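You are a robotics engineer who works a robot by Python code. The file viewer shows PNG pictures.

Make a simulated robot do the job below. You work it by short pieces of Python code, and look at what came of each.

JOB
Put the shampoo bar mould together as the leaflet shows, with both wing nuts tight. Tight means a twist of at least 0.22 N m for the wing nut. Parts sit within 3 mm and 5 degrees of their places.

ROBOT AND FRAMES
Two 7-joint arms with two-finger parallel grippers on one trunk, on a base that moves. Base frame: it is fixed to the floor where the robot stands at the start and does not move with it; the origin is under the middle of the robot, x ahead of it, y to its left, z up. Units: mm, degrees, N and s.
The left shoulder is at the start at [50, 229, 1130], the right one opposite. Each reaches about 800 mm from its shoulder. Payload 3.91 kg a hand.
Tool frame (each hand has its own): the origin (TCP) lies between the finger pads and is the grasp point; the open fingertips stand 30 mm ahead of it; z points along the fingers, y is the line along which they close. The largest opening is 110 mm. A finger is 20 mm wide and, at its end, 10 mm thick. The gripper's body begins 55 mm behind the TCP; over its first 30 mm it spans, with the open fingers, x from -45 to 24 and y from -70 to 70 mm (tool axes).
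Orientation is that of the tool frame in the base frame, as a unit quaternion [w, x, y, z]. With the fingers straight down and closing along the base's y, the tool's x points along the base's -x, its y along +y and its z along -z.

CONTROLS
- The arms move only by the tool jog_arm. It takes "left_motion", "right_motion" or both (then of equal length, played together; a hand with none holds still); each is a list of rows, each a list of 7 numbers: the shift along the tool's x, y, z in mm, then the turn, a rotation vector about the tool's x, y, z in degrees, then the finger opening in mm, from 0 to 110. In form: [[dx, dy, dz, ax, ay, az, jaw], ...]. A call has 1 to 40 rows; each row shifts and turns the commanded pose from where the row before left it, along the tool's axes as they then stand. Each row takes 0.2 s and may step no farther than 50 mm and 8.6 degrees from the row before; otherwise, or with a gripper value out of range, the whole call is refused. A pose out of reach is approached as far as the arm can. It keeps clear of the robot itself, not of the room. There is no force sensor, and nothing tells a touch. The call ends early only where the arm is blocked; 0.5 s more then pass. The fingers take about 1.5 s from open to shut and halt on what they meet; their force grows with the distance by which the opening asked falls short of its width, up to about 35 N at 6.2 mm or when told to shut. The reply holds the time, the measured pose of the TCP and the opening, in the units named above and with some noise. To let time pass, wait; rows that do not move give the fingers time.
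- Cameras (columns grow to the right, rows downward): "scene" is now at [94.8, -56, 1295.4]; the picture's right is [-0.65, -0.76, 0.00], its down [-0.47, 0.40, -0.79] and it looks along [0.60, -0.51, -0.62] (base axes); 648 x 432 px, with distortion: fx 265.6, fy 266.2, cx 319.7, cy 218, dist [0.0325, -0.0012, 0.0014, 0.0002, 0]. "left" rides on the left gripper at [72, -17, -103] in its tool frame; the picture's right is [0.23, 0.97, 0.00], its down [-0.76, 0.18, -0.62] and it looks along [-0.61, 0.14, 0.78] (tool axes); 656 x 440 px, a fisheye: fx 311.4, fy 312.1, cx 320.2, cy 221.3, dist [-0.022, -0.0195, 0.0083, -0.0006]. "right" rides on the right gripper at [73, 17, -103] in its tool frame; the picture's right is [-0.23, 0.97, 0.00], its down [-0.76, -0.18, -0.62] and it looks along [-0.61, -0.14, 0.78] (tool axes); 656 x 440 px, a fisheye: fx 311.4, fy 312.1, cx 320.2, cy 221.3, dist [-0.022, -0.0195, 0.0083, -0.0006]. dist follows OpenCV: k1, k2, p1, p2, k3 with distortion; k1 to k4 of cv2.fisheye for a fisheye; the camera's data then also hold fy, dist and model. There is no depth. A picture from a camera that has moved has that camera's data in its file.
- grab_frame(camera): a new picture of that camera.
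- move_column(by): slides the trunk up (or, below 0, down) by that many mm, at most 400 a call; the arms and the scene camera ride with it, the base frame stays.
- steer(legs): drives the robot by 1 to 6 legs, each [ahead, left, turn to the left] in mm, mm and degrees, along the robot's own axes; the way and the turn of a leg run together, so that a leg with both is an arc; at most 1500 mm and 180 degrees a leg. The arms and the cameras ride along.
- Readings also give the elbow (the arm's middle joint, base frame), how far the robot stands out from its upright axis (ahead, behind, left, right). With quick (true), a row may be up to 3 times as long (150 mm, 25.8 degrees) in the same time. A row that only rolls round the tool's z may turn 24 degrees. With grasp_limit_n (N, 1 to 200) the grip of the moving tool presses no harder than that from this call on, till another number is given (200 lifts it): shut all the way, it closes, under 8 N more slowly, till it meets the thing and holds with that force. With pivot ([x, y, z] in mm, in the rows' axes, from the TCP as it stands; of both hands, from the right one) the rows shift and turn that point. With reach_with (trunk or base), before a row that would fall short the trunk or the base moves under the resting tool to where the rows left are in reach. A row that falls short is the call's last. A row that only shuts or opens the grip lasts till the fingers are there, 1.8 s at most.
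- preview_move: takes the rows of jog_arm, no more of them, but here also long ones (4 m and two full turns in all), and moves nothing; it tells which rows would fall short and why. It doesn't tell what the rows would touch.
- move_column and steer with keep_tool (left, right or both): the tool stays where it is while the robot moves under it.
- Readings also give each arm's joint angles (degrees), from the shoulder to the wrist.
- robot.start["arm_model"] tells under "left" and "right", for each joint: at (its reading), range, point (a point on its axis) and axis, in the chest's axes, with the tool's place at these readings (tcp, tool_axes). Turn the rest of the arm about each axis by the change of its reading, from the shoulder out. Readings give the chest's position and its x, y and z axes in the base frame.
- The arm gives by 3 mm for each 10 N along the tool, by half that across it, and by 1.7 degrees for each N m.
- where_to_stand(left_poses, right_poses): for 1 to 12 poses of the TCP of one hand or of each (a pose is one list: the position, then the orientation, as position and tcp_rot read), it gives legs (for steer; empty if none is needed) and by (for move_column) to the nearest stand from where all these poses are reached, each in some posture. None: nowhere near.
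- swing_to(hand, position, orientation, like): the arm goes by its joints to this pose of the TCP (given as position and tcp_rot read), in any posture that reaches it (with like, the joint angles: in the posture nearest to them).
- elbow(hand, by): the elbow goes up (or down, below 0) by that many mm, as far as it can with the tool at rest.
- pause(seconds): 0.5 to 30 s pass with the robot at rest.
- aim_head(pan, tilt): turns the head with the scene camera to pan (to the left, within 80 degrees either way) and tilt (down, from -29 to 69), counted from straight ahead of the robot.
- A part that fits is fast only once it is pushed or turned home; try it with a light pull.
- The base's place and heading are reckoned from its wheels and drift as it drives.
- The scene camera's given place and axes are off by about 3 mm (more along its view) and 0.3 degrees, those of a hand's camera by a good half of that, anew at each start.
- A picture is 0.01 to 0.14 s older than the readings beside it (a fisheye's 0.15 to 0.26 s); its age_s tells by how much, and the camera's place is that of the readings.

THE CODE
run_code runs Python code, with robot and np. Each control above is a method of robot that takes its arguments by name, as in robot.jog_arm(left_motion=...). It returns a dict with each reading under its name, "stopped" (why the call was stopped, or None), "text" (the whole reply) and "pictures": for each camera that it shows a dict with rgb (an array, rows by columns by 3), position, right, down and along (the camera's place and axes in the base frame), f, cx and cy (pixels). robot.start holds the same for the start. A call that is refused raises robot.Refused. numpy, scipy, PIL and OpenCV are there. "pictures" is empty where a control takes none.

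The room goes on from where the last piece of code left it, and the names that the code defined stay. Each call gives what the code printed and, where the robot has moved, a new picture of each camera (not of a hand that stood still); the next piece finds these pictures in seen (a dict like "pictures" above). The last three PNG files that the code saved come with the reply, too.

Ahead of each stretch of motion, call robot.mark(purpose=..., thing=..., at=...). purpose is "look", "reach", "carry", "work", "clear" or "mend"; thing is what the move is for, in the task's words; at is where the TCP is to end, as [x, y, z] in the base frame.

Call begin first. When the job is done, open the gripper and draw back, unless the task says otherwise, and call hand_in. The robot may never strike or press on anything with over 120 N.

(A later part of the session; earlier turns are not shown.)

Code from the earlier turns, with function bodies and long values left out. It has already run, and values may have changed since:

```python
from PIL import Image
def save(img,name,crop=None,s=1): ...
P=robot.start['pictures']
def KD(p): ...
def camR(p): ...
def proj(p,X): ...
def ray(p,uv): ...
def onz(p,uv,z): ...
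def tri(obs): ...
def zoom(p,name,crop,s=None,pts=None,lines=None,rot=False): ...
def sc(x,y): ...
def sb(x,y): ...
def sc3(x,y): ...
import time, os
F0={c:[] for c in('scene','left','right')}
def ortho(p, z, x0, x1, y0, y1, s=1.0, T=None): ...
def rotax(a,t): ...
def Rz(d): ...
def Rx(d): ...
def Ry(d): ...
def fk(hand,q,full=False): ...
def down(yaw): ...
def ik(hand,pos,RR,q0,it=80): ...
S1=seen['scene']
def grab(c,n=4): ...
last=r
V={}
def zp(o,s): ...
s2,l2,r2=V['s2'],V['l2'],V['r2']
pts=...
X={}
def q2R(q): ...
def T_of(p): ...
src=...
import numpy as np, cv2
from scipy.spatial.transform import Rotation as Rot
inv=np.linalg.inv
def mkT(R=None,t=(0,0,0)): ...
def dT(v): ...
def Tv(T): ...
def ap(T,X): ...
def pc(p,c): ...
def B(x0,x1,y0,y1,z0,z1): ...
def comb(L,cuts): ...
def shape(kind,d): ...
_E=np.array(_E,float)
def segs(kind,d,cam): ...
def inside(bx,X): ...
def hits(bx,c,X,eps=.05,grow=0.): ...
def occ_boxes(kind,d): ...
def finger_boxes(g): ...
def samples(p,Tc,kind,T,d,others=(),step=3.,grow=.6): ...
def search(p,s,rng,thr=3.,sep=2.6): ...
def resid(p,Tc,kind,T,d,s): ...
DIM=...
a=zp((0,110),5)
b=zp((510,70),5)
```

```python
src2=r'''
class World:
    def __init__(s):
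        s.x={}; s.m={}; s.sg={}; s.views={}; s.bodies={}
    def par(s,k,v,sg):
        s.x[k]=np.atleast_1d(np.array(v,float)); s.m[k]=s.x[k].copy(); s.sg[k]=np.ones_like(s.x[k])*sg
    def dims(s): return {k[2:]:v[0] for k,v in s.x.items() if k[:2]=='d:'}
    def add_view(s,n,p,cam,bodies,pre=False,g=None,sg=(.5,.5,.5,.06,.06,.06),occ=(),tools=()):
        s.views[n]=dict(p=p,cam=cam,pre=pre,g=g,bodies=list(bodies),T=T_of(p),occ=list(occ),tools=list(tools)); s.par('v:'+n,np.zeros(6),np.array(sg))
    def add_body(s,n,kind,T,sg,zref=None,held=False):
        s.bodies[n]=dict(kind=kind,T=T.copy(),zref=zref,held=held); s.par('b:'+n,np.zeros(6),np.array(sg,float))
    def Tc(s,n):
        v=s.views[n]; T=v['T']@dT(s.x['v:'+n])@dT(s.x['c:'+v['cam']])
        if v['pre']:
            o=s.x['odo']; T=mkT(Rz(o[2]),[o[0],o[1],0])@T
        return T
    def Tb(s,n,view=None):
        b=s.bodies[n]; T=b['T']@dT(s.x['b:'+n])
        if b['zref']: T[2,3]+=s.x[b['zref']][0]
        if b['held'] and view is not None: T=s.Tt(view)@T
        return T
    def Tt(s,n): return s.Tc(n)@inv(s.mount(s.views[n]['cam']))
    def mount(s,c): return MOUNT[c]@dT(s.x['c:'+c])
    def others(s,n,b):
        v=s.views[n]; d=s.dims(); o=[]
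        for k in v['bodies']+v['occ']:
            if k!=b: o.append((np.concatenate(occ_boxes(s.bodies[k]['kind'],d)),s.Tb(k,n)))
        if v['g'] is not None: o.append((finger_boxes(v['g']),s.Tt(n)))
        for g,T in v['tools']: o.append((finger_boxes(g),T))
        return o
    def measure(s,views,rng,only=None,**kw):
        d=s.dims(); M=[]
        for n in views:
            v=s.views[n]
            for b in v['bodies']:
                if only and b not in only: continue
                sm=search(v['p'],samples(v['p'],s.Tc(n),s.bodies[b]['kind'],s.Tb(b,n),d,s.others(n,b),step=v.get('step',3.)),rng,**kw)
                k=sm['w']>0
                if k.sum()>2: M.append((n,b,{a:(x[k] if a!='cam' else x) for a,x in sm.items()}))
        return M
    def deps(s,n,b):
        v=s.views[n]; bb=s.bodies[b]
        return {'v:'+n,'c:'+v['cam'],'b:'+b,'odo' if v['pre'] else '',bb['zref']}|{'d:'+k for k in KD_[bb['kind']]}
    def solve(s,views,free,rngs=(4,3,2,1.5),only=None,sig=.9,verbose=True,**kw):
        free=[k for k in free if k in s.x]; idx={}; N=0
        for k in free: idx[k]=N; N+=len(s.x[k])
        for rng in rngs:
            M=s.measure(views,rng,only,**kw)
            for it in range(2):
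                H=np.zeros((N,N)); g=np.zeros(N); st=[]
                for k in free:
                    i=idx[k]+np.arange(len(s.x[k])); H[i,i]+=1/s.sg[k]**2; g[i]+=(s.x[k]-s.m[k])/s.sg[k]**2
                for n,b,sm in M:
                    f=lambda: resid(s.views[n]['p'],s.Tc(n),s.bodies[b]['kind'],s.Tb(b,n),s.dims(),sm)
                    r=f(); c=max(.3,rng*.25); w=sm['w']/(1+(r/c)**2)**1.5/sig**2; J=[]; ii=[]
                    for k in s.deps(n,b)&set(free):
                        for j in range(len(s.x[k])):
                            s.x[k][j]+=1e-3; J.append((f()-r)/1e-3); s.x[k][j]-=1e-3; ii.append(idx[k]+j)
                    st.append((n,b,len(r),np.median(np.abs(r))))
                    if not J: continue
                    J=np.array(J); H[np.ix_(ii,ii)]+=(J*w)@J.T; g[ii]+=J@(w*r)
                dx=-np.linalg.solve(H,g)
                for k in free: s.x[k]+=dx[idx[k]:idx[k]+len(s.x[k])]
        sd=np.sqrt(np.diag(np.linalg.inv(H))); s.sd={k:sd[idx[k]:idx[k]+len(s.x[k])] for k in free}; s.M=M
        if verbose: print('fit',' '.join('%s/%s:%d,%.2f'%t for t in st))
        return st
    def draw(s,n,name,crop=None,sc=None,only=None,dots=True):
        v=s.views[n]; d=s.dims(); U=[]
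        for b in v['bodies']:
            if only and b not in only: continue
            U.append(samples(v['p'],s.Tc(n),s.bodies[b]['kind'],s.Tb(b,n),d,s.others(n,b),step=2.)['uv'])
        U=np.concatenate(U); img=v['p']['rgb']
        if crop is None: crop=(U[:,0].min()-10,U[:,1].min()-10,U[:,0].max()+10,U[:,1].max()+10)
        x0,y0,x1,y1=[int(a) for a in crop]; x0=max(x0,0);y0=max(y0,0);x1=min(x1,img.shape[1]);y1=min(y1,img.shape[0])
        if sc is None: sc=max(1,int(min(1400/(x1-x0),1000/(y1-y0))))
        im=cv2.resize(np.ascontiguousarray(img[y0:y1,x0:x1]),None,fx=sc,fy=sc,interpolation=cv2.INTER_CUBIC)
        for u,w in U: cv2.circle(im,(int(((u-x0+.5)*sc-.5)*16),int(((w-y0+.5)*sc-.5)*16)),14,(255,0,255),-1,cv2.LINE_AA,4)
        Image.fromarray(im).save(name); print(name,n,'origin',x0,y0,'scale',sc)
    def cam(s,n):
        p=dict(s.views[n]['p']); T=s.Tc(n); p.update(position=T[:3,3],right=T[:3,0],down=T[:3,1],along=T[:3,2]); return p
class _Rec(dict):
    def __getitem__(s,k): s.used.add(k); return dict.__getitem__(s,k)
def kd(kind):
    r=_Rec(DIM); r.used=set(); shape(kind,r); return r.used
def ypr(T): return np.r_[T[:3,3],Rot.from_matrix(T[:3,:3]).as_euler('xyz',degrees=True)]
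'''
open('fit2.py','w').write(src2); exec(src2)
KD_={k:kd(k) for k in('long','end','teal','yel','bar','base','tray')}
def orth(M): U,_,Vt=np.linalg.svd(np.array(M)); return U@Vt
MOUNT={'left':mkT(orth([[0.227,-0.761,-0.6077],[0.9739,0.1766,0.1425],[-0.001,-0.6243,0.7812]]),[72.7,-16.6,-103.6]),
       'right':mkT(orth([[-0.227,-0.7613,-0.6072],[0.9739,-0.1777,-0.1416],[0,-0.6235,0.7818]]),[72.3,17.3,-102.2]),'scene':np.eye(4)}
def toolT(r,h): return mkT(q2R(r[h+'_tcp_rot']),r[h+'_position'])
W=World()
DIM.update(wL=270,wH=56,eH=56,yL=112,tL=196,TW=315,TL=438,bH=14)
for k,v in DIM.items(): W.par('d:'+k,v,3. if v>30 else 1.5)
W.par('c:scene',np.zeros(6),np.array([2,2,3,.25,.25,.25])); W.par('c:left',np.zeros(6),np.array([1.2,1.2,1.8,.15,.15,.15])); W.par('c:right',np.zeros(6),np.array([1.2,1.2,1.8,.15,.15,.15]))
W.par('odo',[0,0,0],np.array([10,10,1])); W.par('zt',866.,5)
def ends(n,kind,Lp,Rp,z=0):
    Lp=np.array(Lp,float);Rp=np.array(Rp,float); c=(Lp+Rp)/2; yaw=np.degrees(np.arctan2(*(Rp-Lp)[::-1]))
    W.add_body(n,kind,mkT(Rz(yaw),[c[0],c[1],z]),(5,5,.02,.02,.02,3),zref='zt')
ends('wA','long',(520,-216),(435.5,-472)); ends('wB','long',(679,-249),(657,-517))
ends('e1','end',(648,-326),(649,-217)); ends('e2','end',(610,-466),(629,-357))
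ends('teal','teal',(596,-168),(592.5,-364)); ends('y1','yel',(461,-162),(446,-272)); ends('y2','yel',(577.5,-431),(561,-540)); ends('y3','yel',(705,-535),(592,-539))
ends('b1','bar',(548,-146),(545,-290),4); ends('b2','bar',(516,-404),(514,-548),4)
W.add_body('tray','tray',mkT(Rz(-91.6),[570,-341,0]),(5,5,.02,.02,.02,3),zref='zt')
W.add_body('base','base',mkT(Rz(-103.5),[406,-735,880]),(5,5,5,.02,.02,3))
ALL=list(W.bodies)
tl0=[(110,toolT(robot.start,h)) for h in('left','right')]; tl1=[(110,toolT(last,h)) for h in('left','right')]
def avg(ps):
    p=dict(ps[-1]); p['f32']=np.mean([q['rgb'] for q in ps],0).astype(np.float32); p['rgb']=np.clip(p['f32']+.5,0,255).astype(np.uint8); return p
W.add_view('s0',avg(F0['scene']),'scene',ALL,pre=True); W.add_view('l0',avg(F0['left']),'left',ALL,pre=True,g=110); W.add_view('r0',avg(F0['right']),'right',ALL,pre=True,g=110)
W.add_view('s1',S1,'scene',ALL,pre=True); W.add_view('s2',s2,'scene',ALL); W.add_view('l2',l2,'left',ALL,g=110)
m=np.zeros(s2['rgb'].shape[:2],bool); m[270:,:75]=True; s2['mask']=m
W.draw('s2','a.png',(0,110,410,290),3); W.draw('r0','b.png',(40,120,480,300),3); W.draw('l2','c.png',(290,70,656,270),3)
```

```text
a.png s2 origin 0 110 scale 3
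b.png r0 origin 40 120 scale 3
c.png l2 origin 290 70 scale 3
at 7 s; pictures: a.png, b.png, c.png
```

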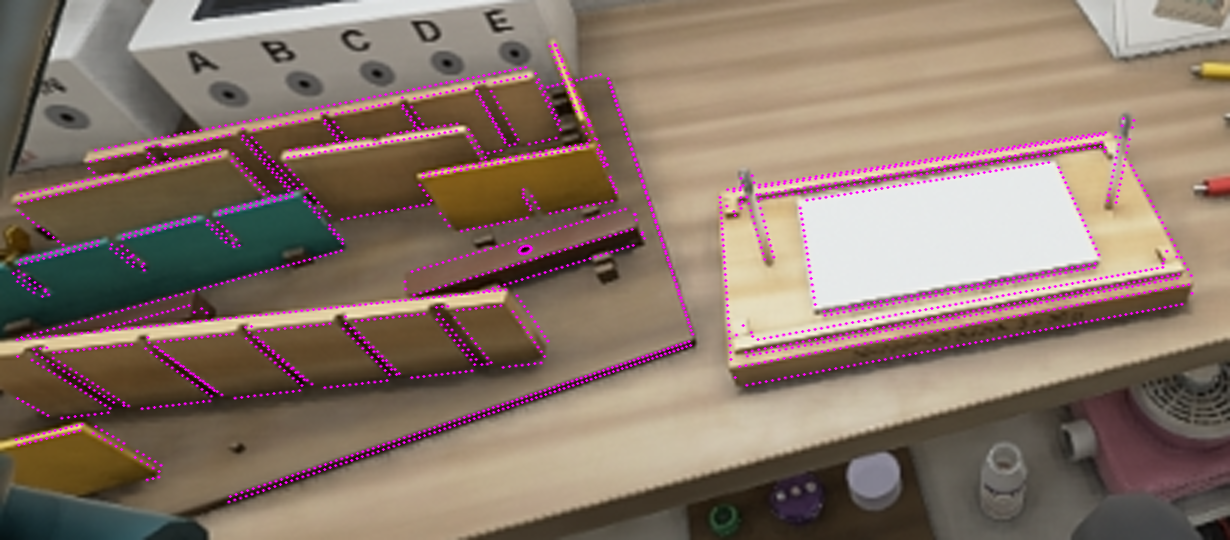

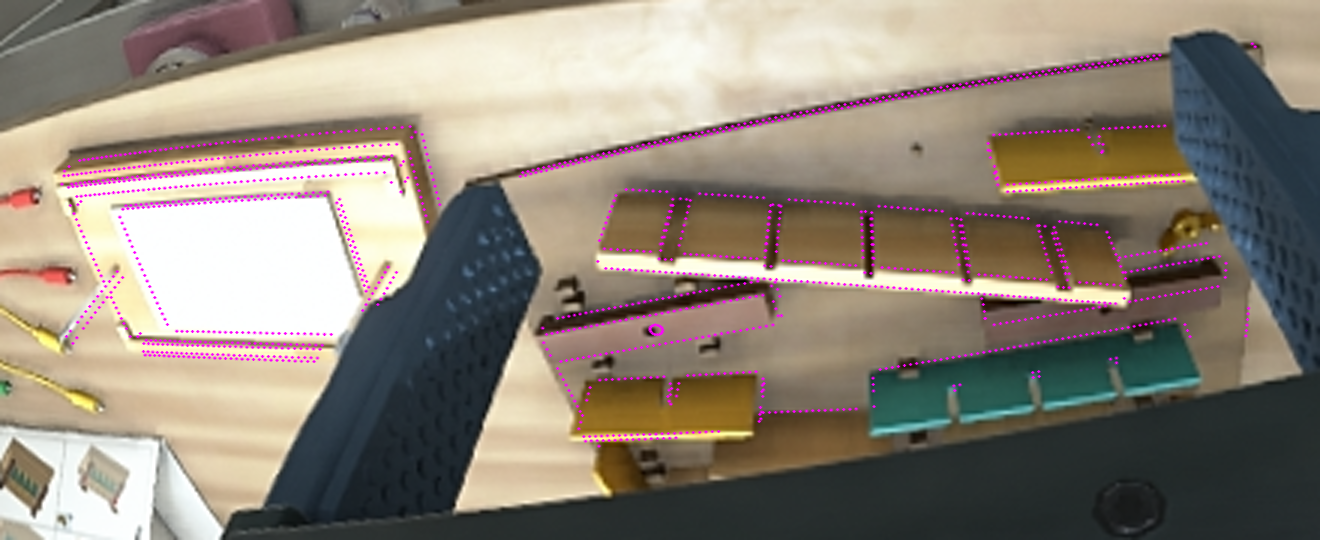

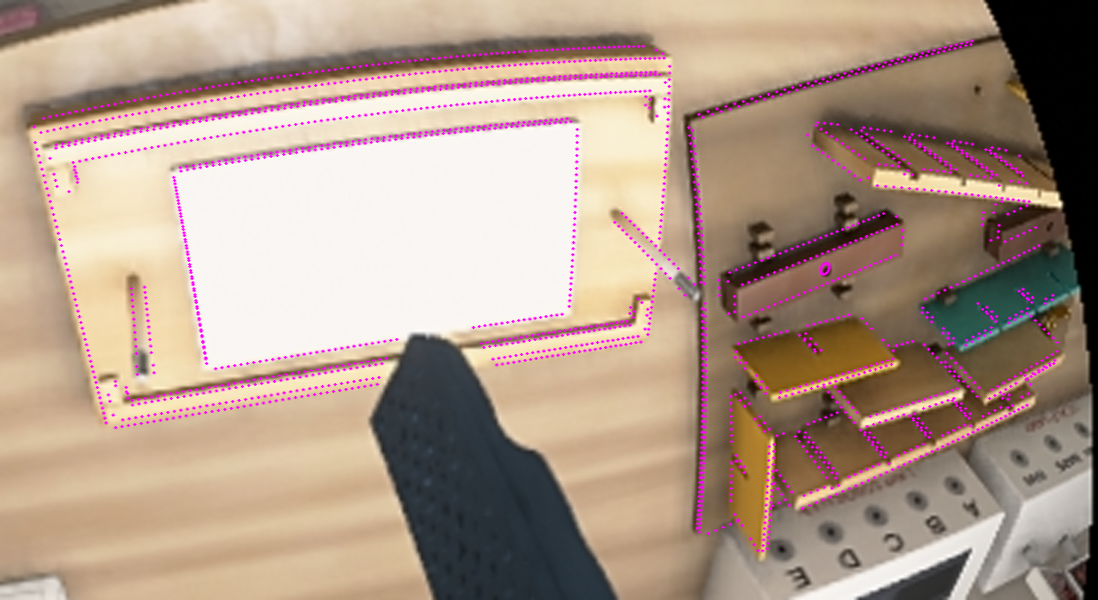

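```python
t0=time.time()
W.x['b:b1'][1]+=8; W.m['b:b1'][1]+=8
vs=list(W.views)
fr=['c:scene','c:left','c:right','odo','zt']+['b:'+b for b in ALL]+['v:'+v for v in vs]
W.solve(vs,fr,rngs=(4,4,3,3),verbose=False)
fr+=['d:'+k for k in DIM]
W.solve(vs,fr,rngs=(3,2.5,2,2,1.5,1.5))
print(time.time()-t0)
for k in ['c:scene','c:left','c:right','odo','zt']+['v:'+v for v in vs]: print(k,W.x[k],W.sd[k])
print({k:round(float(v),1) for k,v in W.dims().items()})
for b in ALL: print(b,ypr(W.Tb(b)))
W.draw('s2','a.png',(0,110,410,290),3); W.draw('r0','b.png',(40,120,480,300),3); W.draw('l2','c.png',(290,70,656,270),3)
```

```text
fit s0/wA:175,0.13 s0/wB:78,0.11 s0/e1:38,0.12 s0/e2:35,0.11 s0/teal:79,0.25 s0/y1:58,0.23 s0/y2:37,0.39 s0/y3:23,0.48 s0/b1:53,0.75 s0/b2:47,0.14 s0/tray:202,0.09 s0/base:333,0.13 l0/wA:224,0.13 l0/wB:76,0.19 l0/e2:58,0.07 l0/teal:50,0.15 l0/y1:85,0.11 l0/y2:51,0.15 l0/y3:51,0.24 l0/b1:30,0.66 l0/b2:70,0.14 l0/tray:275,0.37 l0/base:10,0.77 r0/wA:239,0.26 r0/e2:6,0.07 r0/teal:37,0.15 r0/y1:64,0.14 r0/y2:47,0.23 r0/b1:39,0.65 r0/b2:89,0.19 r0/tray:156,0.18 r0/base:426,0.19 s1/wA:282,0.10 s1/wB:139,0.13 s1/e1:48,0.10 s1/e2:69,0.08 s1/teal:123,0.20 s1/y1:85,0.17 s1/y2:66,0.20 s1/y3:16,0.23 s1/b1:58,0.75 s1/b2:43,0.20 s1/tray:236,0.09 s2/wA:275,0.16 s2/wB:173,0.13 s2/e1:61,0.06 s2/e2:60,0.08 s2/teal:131,0.14 s2/y1:32,0.11 s2/y2:68,0.26 s2/y3:36,0.23 s2/b1:17,0.67 s2/b2:85,0.10 s2/tray:193,0.06 s2/base:589,0.13 l2/wA:103,0.18 l2/wB:111,0.13 l2/e1:29,0.07 l2/e2:36,0.07 l2/teal:45,0.15 l2/y2:56,0.18 l2/y3:49,0.12 l2/b1:8,0.43 l2/b2:80,0.11 l2/tray:144,0.13 l2/base:831,0.17
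24.077604055404663
c:scene [ 1.31  0.12 -2.6   0.14  0.06  0.17] [0.82 0.98 1.03 0.07 0.07 0.07]
c:left [ 1.29  0.02  2.38 -0.05  0.12 -0.04] [0.77 0.86 1.06 0.09 0.07 0.07]
c:right [-0.05  0.45  0.66 -0.04  0.09  0.12] [0.93 0.92 1.14 0.1  0.1  0.09]
odo [-1.04 -1.97  0.28] [1.25 1.44 0.08]
zt [868.44] [1.31]
v:s0 [ 0.16 -0.12  0.05  0.02  0.02 -0.  ] [0.47 0.45 0.46 0.05 0.05 0.05]
v:l0 [ 0.31 -0.09  0.15  0.01  0.04  0.01] [0.46 0.46 0.47 0.05 0.05 0.05]
v:r0 [-0.01  0.08  0.05 -0.01  0.02  0.02] [0.48 0.48 0.49 0.06 0.06 0.06]
v:s1 [ 0.08  0.06  0.01 -0.    0.    0.02] [0.46 0.45 0.47 0.05 0.05 0.05]
v:s2 [-0.16  0.07 -0.12 -0.01 -0.02 -0.01] [0.46 0.44 0.47 0.05 0.05 0.05]
v:l2 [-0.08  0.1   0.03 -0.01 -0.02 -0.02] [0.46 0.47 0.47 0.05 0.05 0.05]
{'wL': 270.7, 'wH': 55.6, 'wT': 10.2, 'gD': 4.3, 'pitch': 48.9, 'gE': 99.5, 'gW': 9.1, 'gw': 5.0, 'eL': 110.4, 'eH': 55.9, 'eT': 8.2, 'egD': 2.8, 'egw': 5.5, 'tL': 195.1, 'tH': 49.6, 'tT': 4.7, 'tS': 24.8, 'tw': 5.9, 'yL': 110.9, 'yH': 49.6, 'yT': 3.9, 'yS': 25.2, 'yw': 5.7, 'bL': 142.3, 'bH': 15.2, 'bW': 23.9, 'fL': 6.0, 'fH': 3.7, 'bR': 3.2, 'BL': 299.9, 'BW': 159.9, 'BH': 20.0, 'lL': 190.0, 'lW': 103.5, 'lH': 6.5, 'rX': 144.9, 'rI': 63.1, 'rO': 72.1, 'rH': 6.3, 'sI': 136.5, 'sY': 51.9, 'stX': 119.7, 'stH': 82.0, 'stR': 2.9, 'stR2': 3.0, 'TL': 441.9, 'TW': 310.2, 'TH': 7.3}
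wA [ 480.45 -342.39  868.44    0.     -0.   -108.29]
wB [ 667.08 -384.31  868.44   -0.     -0.    -95.93]
e1 [ 649.97 -272.03  868.44    0.     -0.     86.9 ]
e2 [ 618.6  -412.89  868.44   -0.      0.     78.85]
teal [ 596.6  -267.23  868.44    0.      0.    -91.77]
y1 [ 454.72 -215.57  868.44    0.     -0.    -97.4 ]
y2 [ 569.06 -487.38  868.44    0.      0.    -99.58]
y3 [ 646.88 -538.94  868.44   -0.     -0.   -178.85]
b1 [ 553.9  -218.92  872.44   -0.      0.    -96.54]
b2 [ 514.83 -477.18  872.44    0.      0.    -90.36]
tray [ 567.97 -341.56  868.43    0.      0.    -91.77]
base [ 404.93 -734.92  882.59   -0.     -0.   -103.82]
a.png s2 origin 0 110 scale 3
b.png r0 origin 40 120 scale 3
c.png l2 origin 290 70 scale 3
at 7 s; pictures: a.png, b.png, c.png
```

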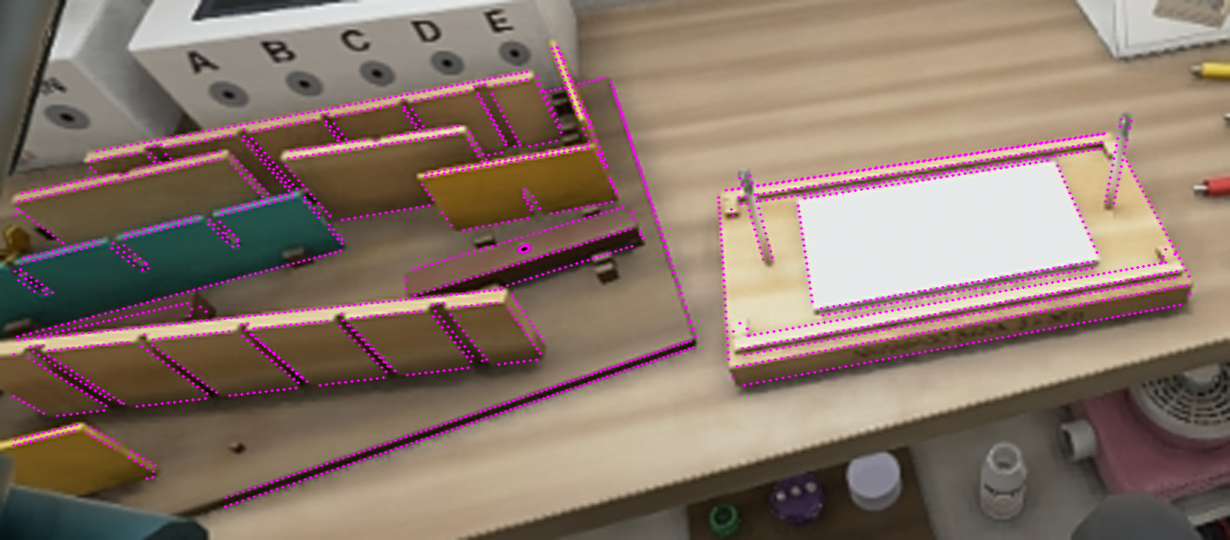

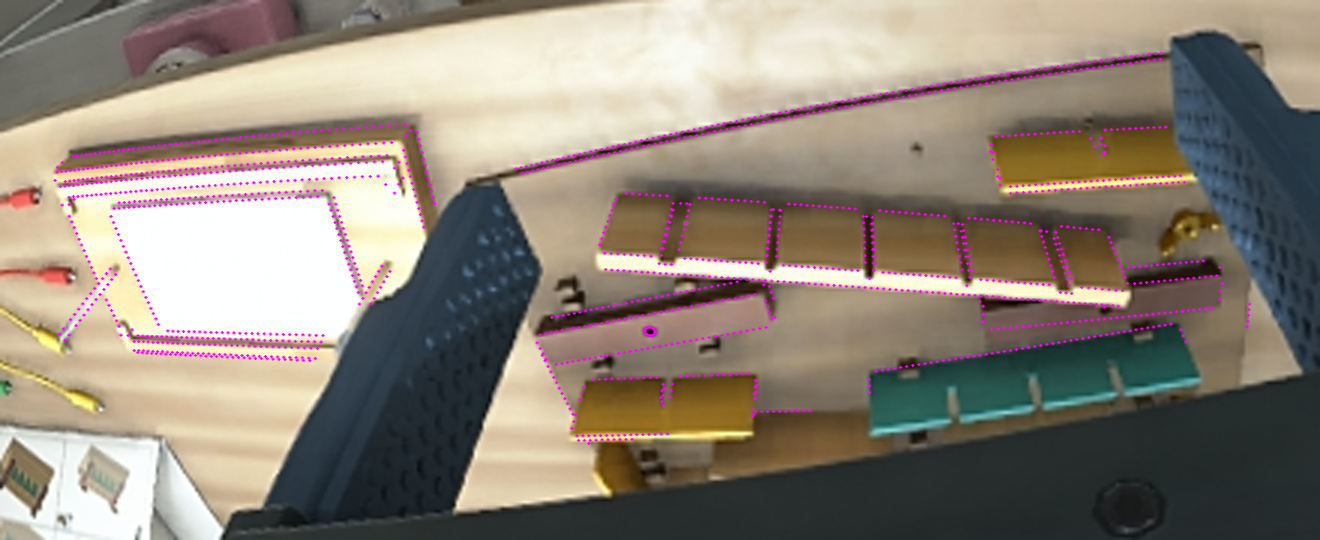

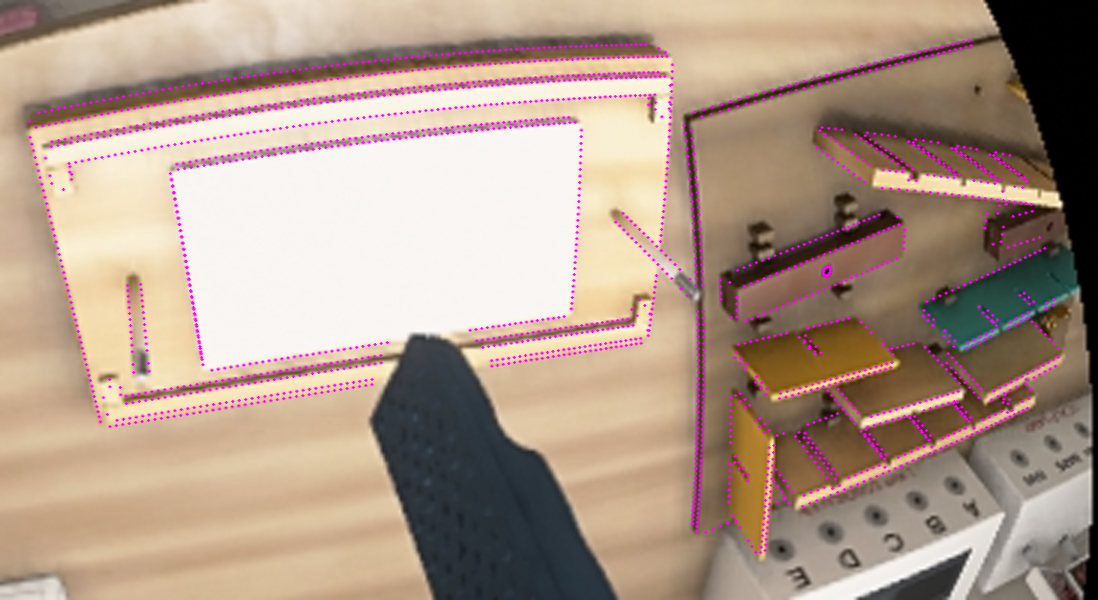

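```python
def toolcam(p,cam='left'):
    q=dict(p); T=W.mount(cam); q.update(position=T[:3,3],right=T[:3,0],down=T[:3,1],along=T[:3,2]); return q
q=toolcam(l2); print(q['position'])
def seg(p,a,b,n=12): return proj(p,np.linspace(a,b,n))
Ls=[]
for s in(-1,1):
    y=55*s
    Ls+=[seg(q,(-10,y,30),(10,y,30)),seg(q,(-10,y,30),(-10,y,-50)),seg(q,(10,y,30),(10,y,-50)),seg(q,(10,y,30),(10,y+10*s,30)),seg(q,(10,y+10*s,30),(10,y+10*s,0)),seg(q,(-10,y,0),(10,y,0))]
Ls+=[seg(q,(24,-70,-55),(24,70,-55),30)]
g2=(np.clip(l2['f32']/255,0,1)**.55*255).astype(np.uint8)
zoom(g2,'a.png',(60,115,240,290),5,lines=Ls); zoom(g2,'b.png',(390,165,545,330),6,lines=Ls); zoom(g2,'c.png',(0,0,656,440),2,lines=Ls)
```

```text
[  71.53  -15.   -101.76]
a.png origin 60 115 scale 5
b.png origin 390 165 scale 6
c.png origin 0 0 scale 2
at 7 s; pictures: a.png, b.png, c.png
```

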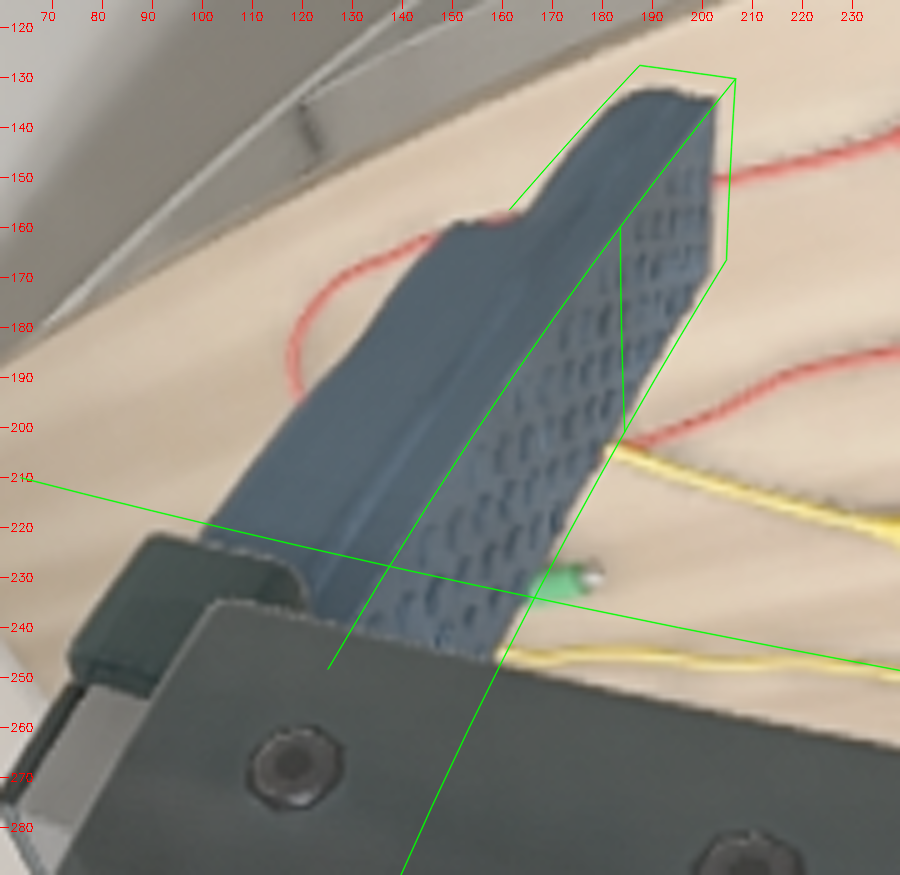

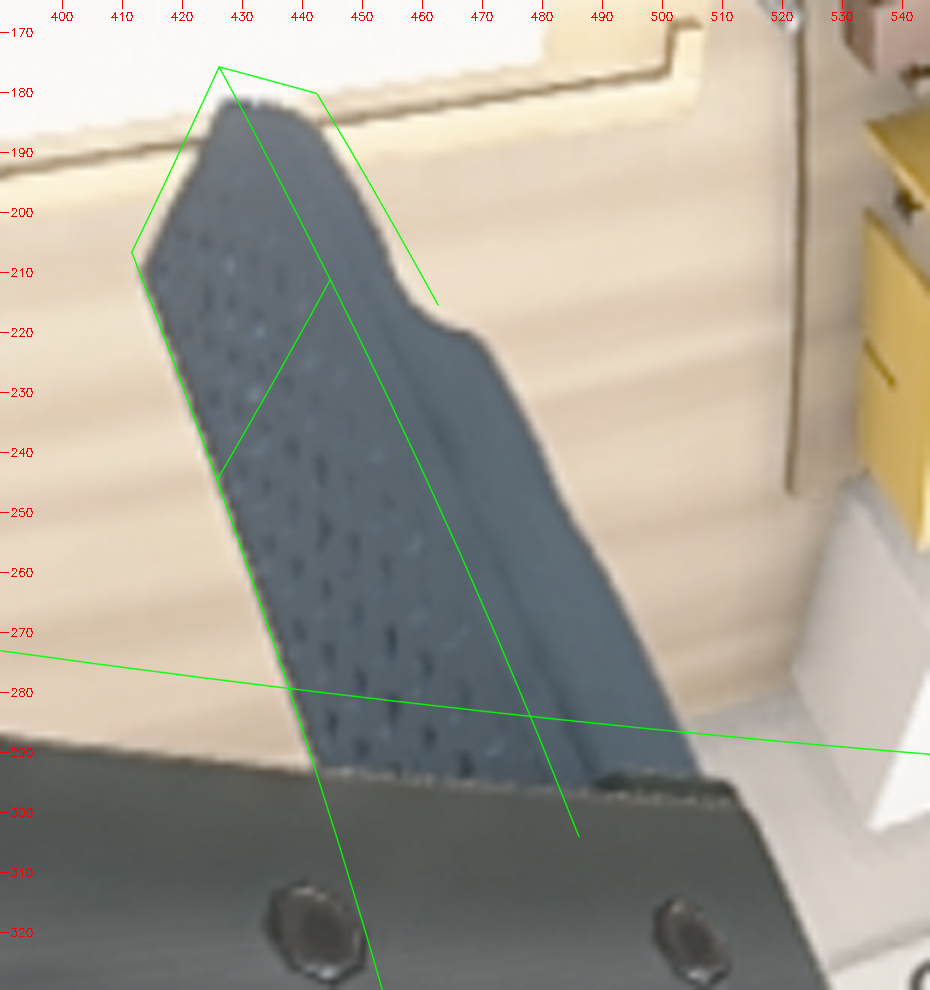

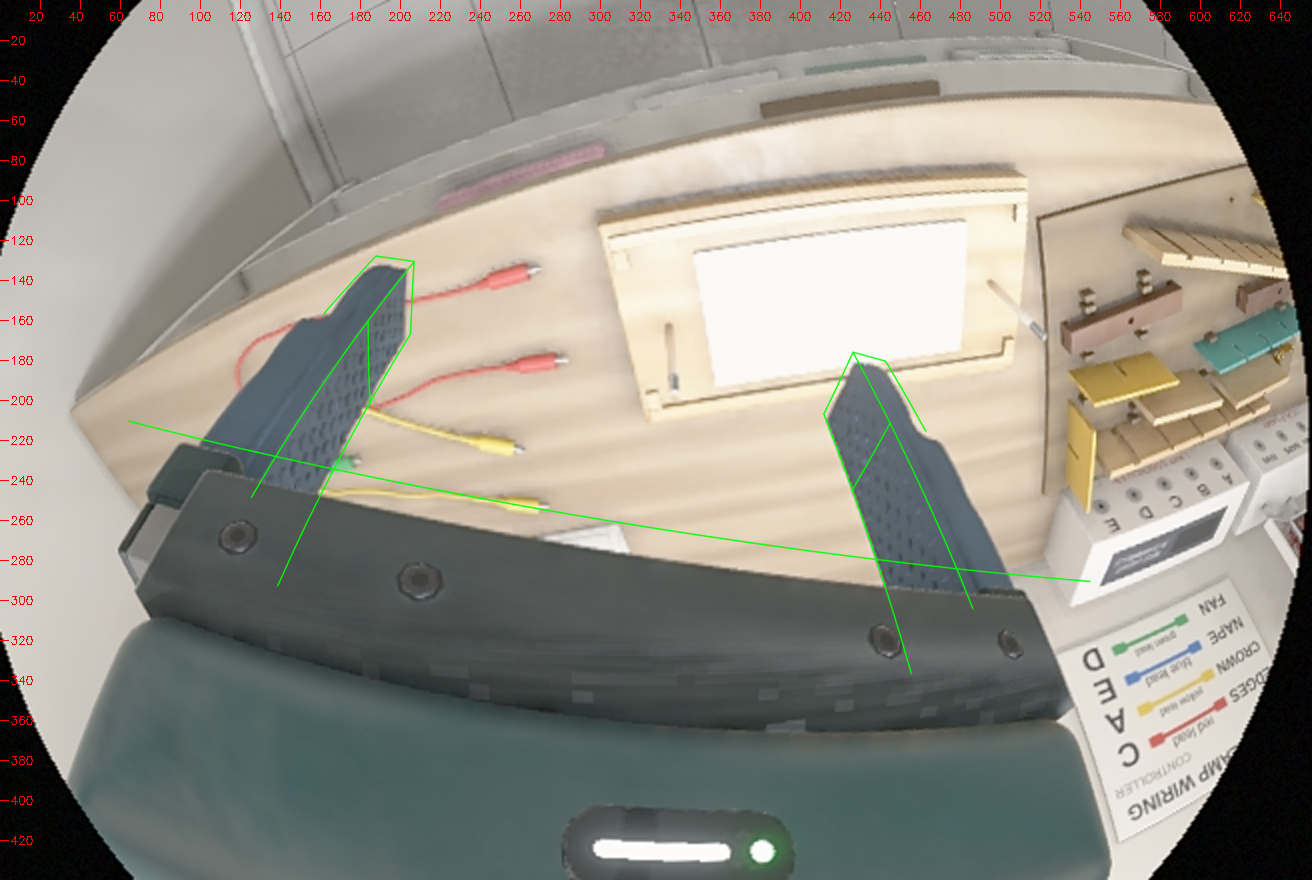

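```python
def finger_boxes(g):
    o=[B(-45,19.5,-72,72,-85,-54.5)]
    for s in(-1,1): o+=[B(-10.5,10.5,s*g/2,s*(g/2+10.5),-5,27),B(-11,11,s*g/2,s*(g/2+18),-56,-1)]
    return np.array(o,float)
from scipy.ndimage import uniform_filter1d
def pose(pos,yaw): return mkT(down(yaw),pos)
def yaw_of(T): return np.degrees(np.arctan2(T[1,0],T[0,0]))%360
def rows_for(T0,wps,j0,v=36.,w=7.5,sm=2.5):
    """wps: [(T,jaw[,speed])...]; one flowing path with rounded corners"""
    Ts=[T0]+[a[0] for a in wps]; J=[j0]+[a[1] for a in wps]; K=20; Pp=[T0[:3,3]]; Q=[Rot.from_matrix(T0[:3,:3]).as_quat()]; G=[j0]
    for i in range(len(wps)):
        a,b=Ts[i],Ts[i+1]; rv=Rot.from_matrix(a[:3,:3].T@b[:3,:3]).as_rotvec(); vv=wps[i][2] if len(wps[i])>2 else v
        n=max(int(np.ceil(K*max(np.linalg.norm(b[:3,3]-a[:3,3])/vv,np.degrees(np.linalg.norm(rv))/w,abs(J[i+1]-J[i])/14))),2)
        for t in np.arange(1,n+1)/n:
            Pp.append(a[:3,3]+t*(b[:3,3]-a[:3,3])); q=(Rot.from_matrix(a[:3,:3])*Rot.from_rotvec(t*rv)).as_quat()
            Q.append(q if q@Q[-1]>0 else -q); G.append(J[i]+t*(J[i+1]-J[i]))
    A=np.c_[Pp,Q,G]; h=int(sm*K/2); A=np.r_[[A[0]]*h,A,[A[-1]]*h]
    if h: A=uniform_filter1d(A,2*h+1,axis=0,mode='nearest')
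    n=int(np.ceil((len(A)-1)/K)); A=A[np.round(np.linspace(0,len(A)-1,n+1)).astype(int)]
    rows=[]; T=T0; path=[]
    for a in A[1:]:
        Tn=mkT(Rot.from_quat(a[3:7]).as_matrix(),a[:3]); rows.append([float(x) for x in Tv(inv(T)@Tn)]+[float(np.clip(a[7],0,110))]); T=Tn; path.append(Tn)
    return rows,path
CUR={'left':W.Tt('l2'),'right':toolT(last,'right')}; JAW={'left':110.,'right':110.}; LOG=[]
def brief(r,h='left'):
    print('t',r['time_s'],'stopped',r['stopped'],'| read',ypr(toolT(r,h)),'open',r[h+'_opening'],'q',r[h+'_joint angles'],'chest z',r['chest position'][2])
def jog(rows,h='left',**kw):
    global last
    for i in range(0,len(rows),40):
        r=robot.jog_arm(**{h+'_motion':rows[i:i+40]},**kw); last=r; LOG.append((h,rows[i:i+40],{k:v for k,v in r.items() if k!='pictures'}))
        if r['stopped']: print(r['text']); break
    for x in rows: CUR[h]=CUR[h]@dT(np.array(x[:6]))
    JAW[h]=rows[-1][6]; brief(r,h); print('   meant',ypr(CUR[h])); return r
def go(wps,h='left',v=36.,w=7.5,sm=2.5,dry=False,**kw):
    rows,path=rows_for(CUR[h],wps,JAW[h],v,w,sm)
    if dry:
        print(len(rows),'rows'); print(robot.preview_move(**{h+'_motion':rows[:40]})['text']); return path
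    return jog(rows,h,**kw)
def mark(p,t,T): robot.mark(purpose=p,thing=t,at=[float(round(x,1)) for x in T[:3,3]])
def up(T,dz): return mkT(None,[0,0,dz])@T
FLIP=mkT(np.diag([1.,-1,-1]))
def grasp_of(Tp,x,z,flip=False):
    return Tp@mkT(Rz(180 if flip else 0),[x,0,z])@FLIP
cs2,cl2,cs1,cs0,cl0=[W.cam(n) for n in('s2','l2','s1','s0','l0')]
print('controller top front corners',tri([(cs2,(43.5,125.5)),(cs0,(222,172.5))]),tri([(cs1,(647,127.5)),(cs0,(306.5,152))]))
print('lamp top right', tri([(cs0,(181,95)),(cs1,(533,-4))]))
print(ypr(CUR['left']))
G=grasp_of(W.Tb('wA'),0,53); print(ypr(G),yaw_of(G))
go([(up(G,110),40),(up(G,60),40,25)],dry=True);
```

```text
controller top front corners (array([ 771.07, -278.95,  942.31]), [0.62, 0.4]) (array([ 731.07, -544.07,  940.29]), [1.01, 0.62])
lamp top right (array([ 862.72, -259.7 , 1122.16]), [1.71, 2.52])
[ 253.62 -816.86 1156.8  -180.     -0.03  141.49]
[ 480.44 -342.39  921.44 -180.     -0.   -108.29] 251.70956271021333
20 rows
every row is in reach
at 7 s; pictures: scene
```

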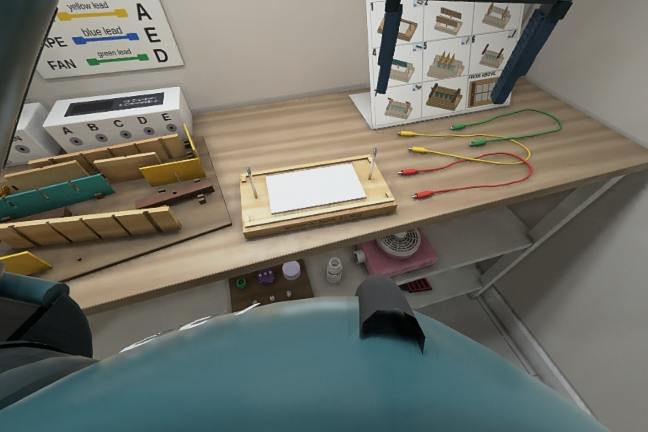

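```python
mark('reach','long wall',G)
r=go([(up(G,110),40),(up(G,60),40,25)])
```

```text
t 11.0 stopped None | read [ 479.5  -342.6   982.7  -179.68    0.05 -108.14] open 40.1 q [125.7, 103.0, -112.3, 120.6, -90.2, 104.7, -50.5] chest z 1130.2
   meant [ 480.44 -342.39  981.44 -180.     -0.   -108.29]
at 11 s; pictures: scene, left
```

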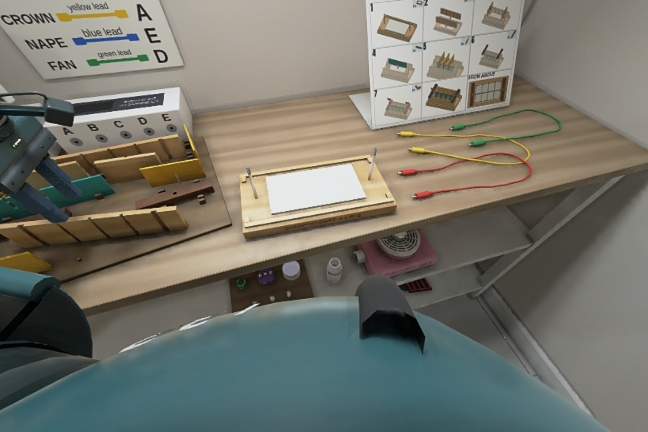

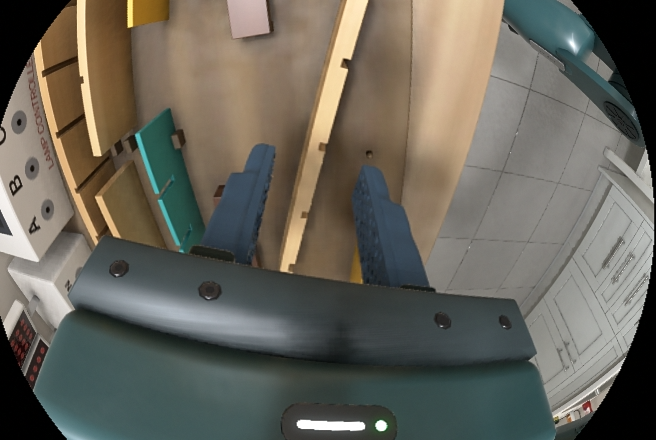

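```python
def snap(n,bodies,cam='left',occ=(),nf=4,step=4.,**kw):
    p=grab(cam,nf); W.add_view(n,p,cam,bodies,g=(last[cam+'_opening'] if cam!='scene' else None),occ=occ,**kw); W.views[n]['step']=step if cam!='scene' else 3.; W.views[n]['read']={k:v for k,v in last.items() if k!='pictures'}; W.views[n]['cmd']=CUR['left'].copy(); return p
TR=[b for b in ALL if b!='base']
snap('l3',TR)
W.solve(['l3'],['v:l3'],rngs=(6,4,3,2))
print(W.x['v:l3'])
W.draw('l3','a.png',(20,0,460,300),3)
s3=grab('scene',4); zoom(s3,'b.png',(360,0,530,135),7)
print(ypr(W.Tt('l3')), ypr(inv(W.Tt('l3'))@W.Tb('wA')))
```

```text
fit l3/wA:176,0.31 l3/wB:174,0.18 l3/e1:60,0.10 l3/e2:110,0.08 l3/teal:112,0.38 l3/y1:12,0.93 l3/y2:30,0.18 l3/b1:10,1.43 l3/b2:27,0.80 l3/tray:41,0.30
[-0.93  0.07  0.39 -0.02 -0.05  0.02]
a.png l3 origin 20 0 scale 3
b.png origin 360 0 scale 7
[ 479.39 -341.89  981.22 -179.7    -0.11 -108.15] [ -0.06  -0.56 112.79 179.7   -0.11   0.14]
at 12 s; pictures: a.png, b.png
```

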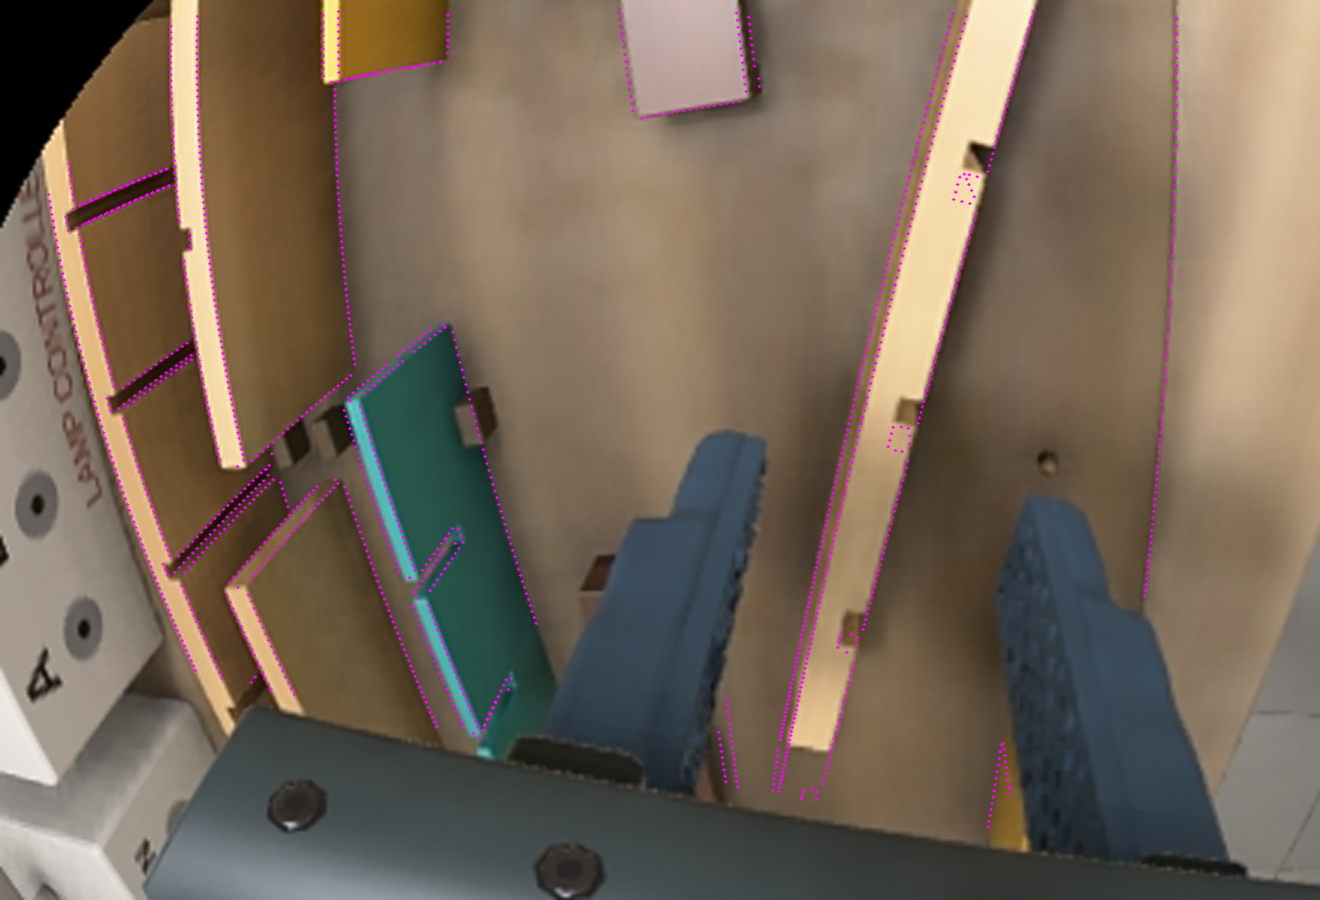

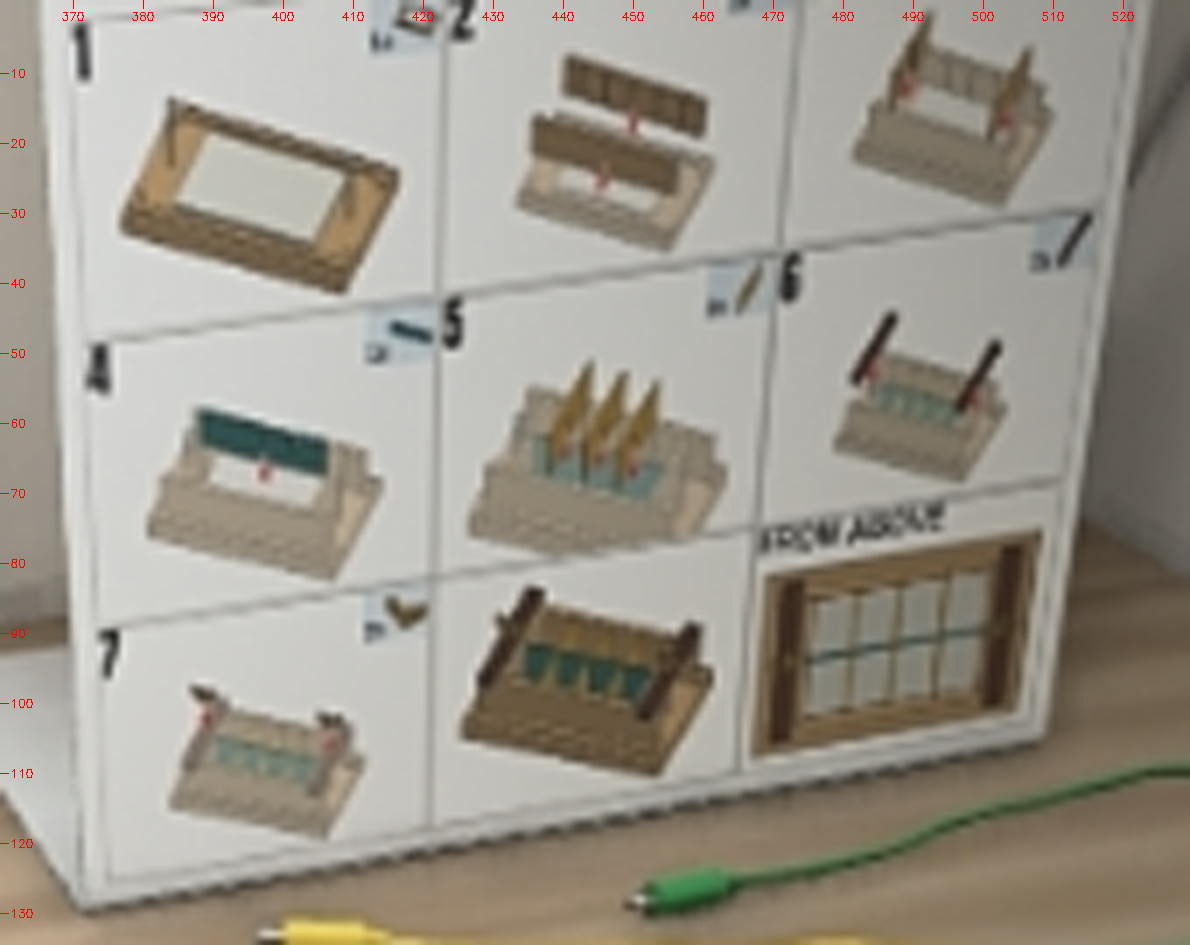

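```python
zoom(seen['left'],'a.png',(240,0,400,290),3); zoom(W.views['l3']['p'],'b.png',(240,0,400,290),3)
W.add_view('s3',s3,'scene',ALL,tools=[(40,W.Tt('l3'))]); s3['mask']=s2['mask']
W.draw('s3','c.png',(0,170,240,290),5)
```

```text
a.png origin 240 0 scale 3
b.png origin 240 0 scale 3
c.png s3 origin 0 170 scale 5
at 12 s; pictures: a.png, b.png, c.png
```

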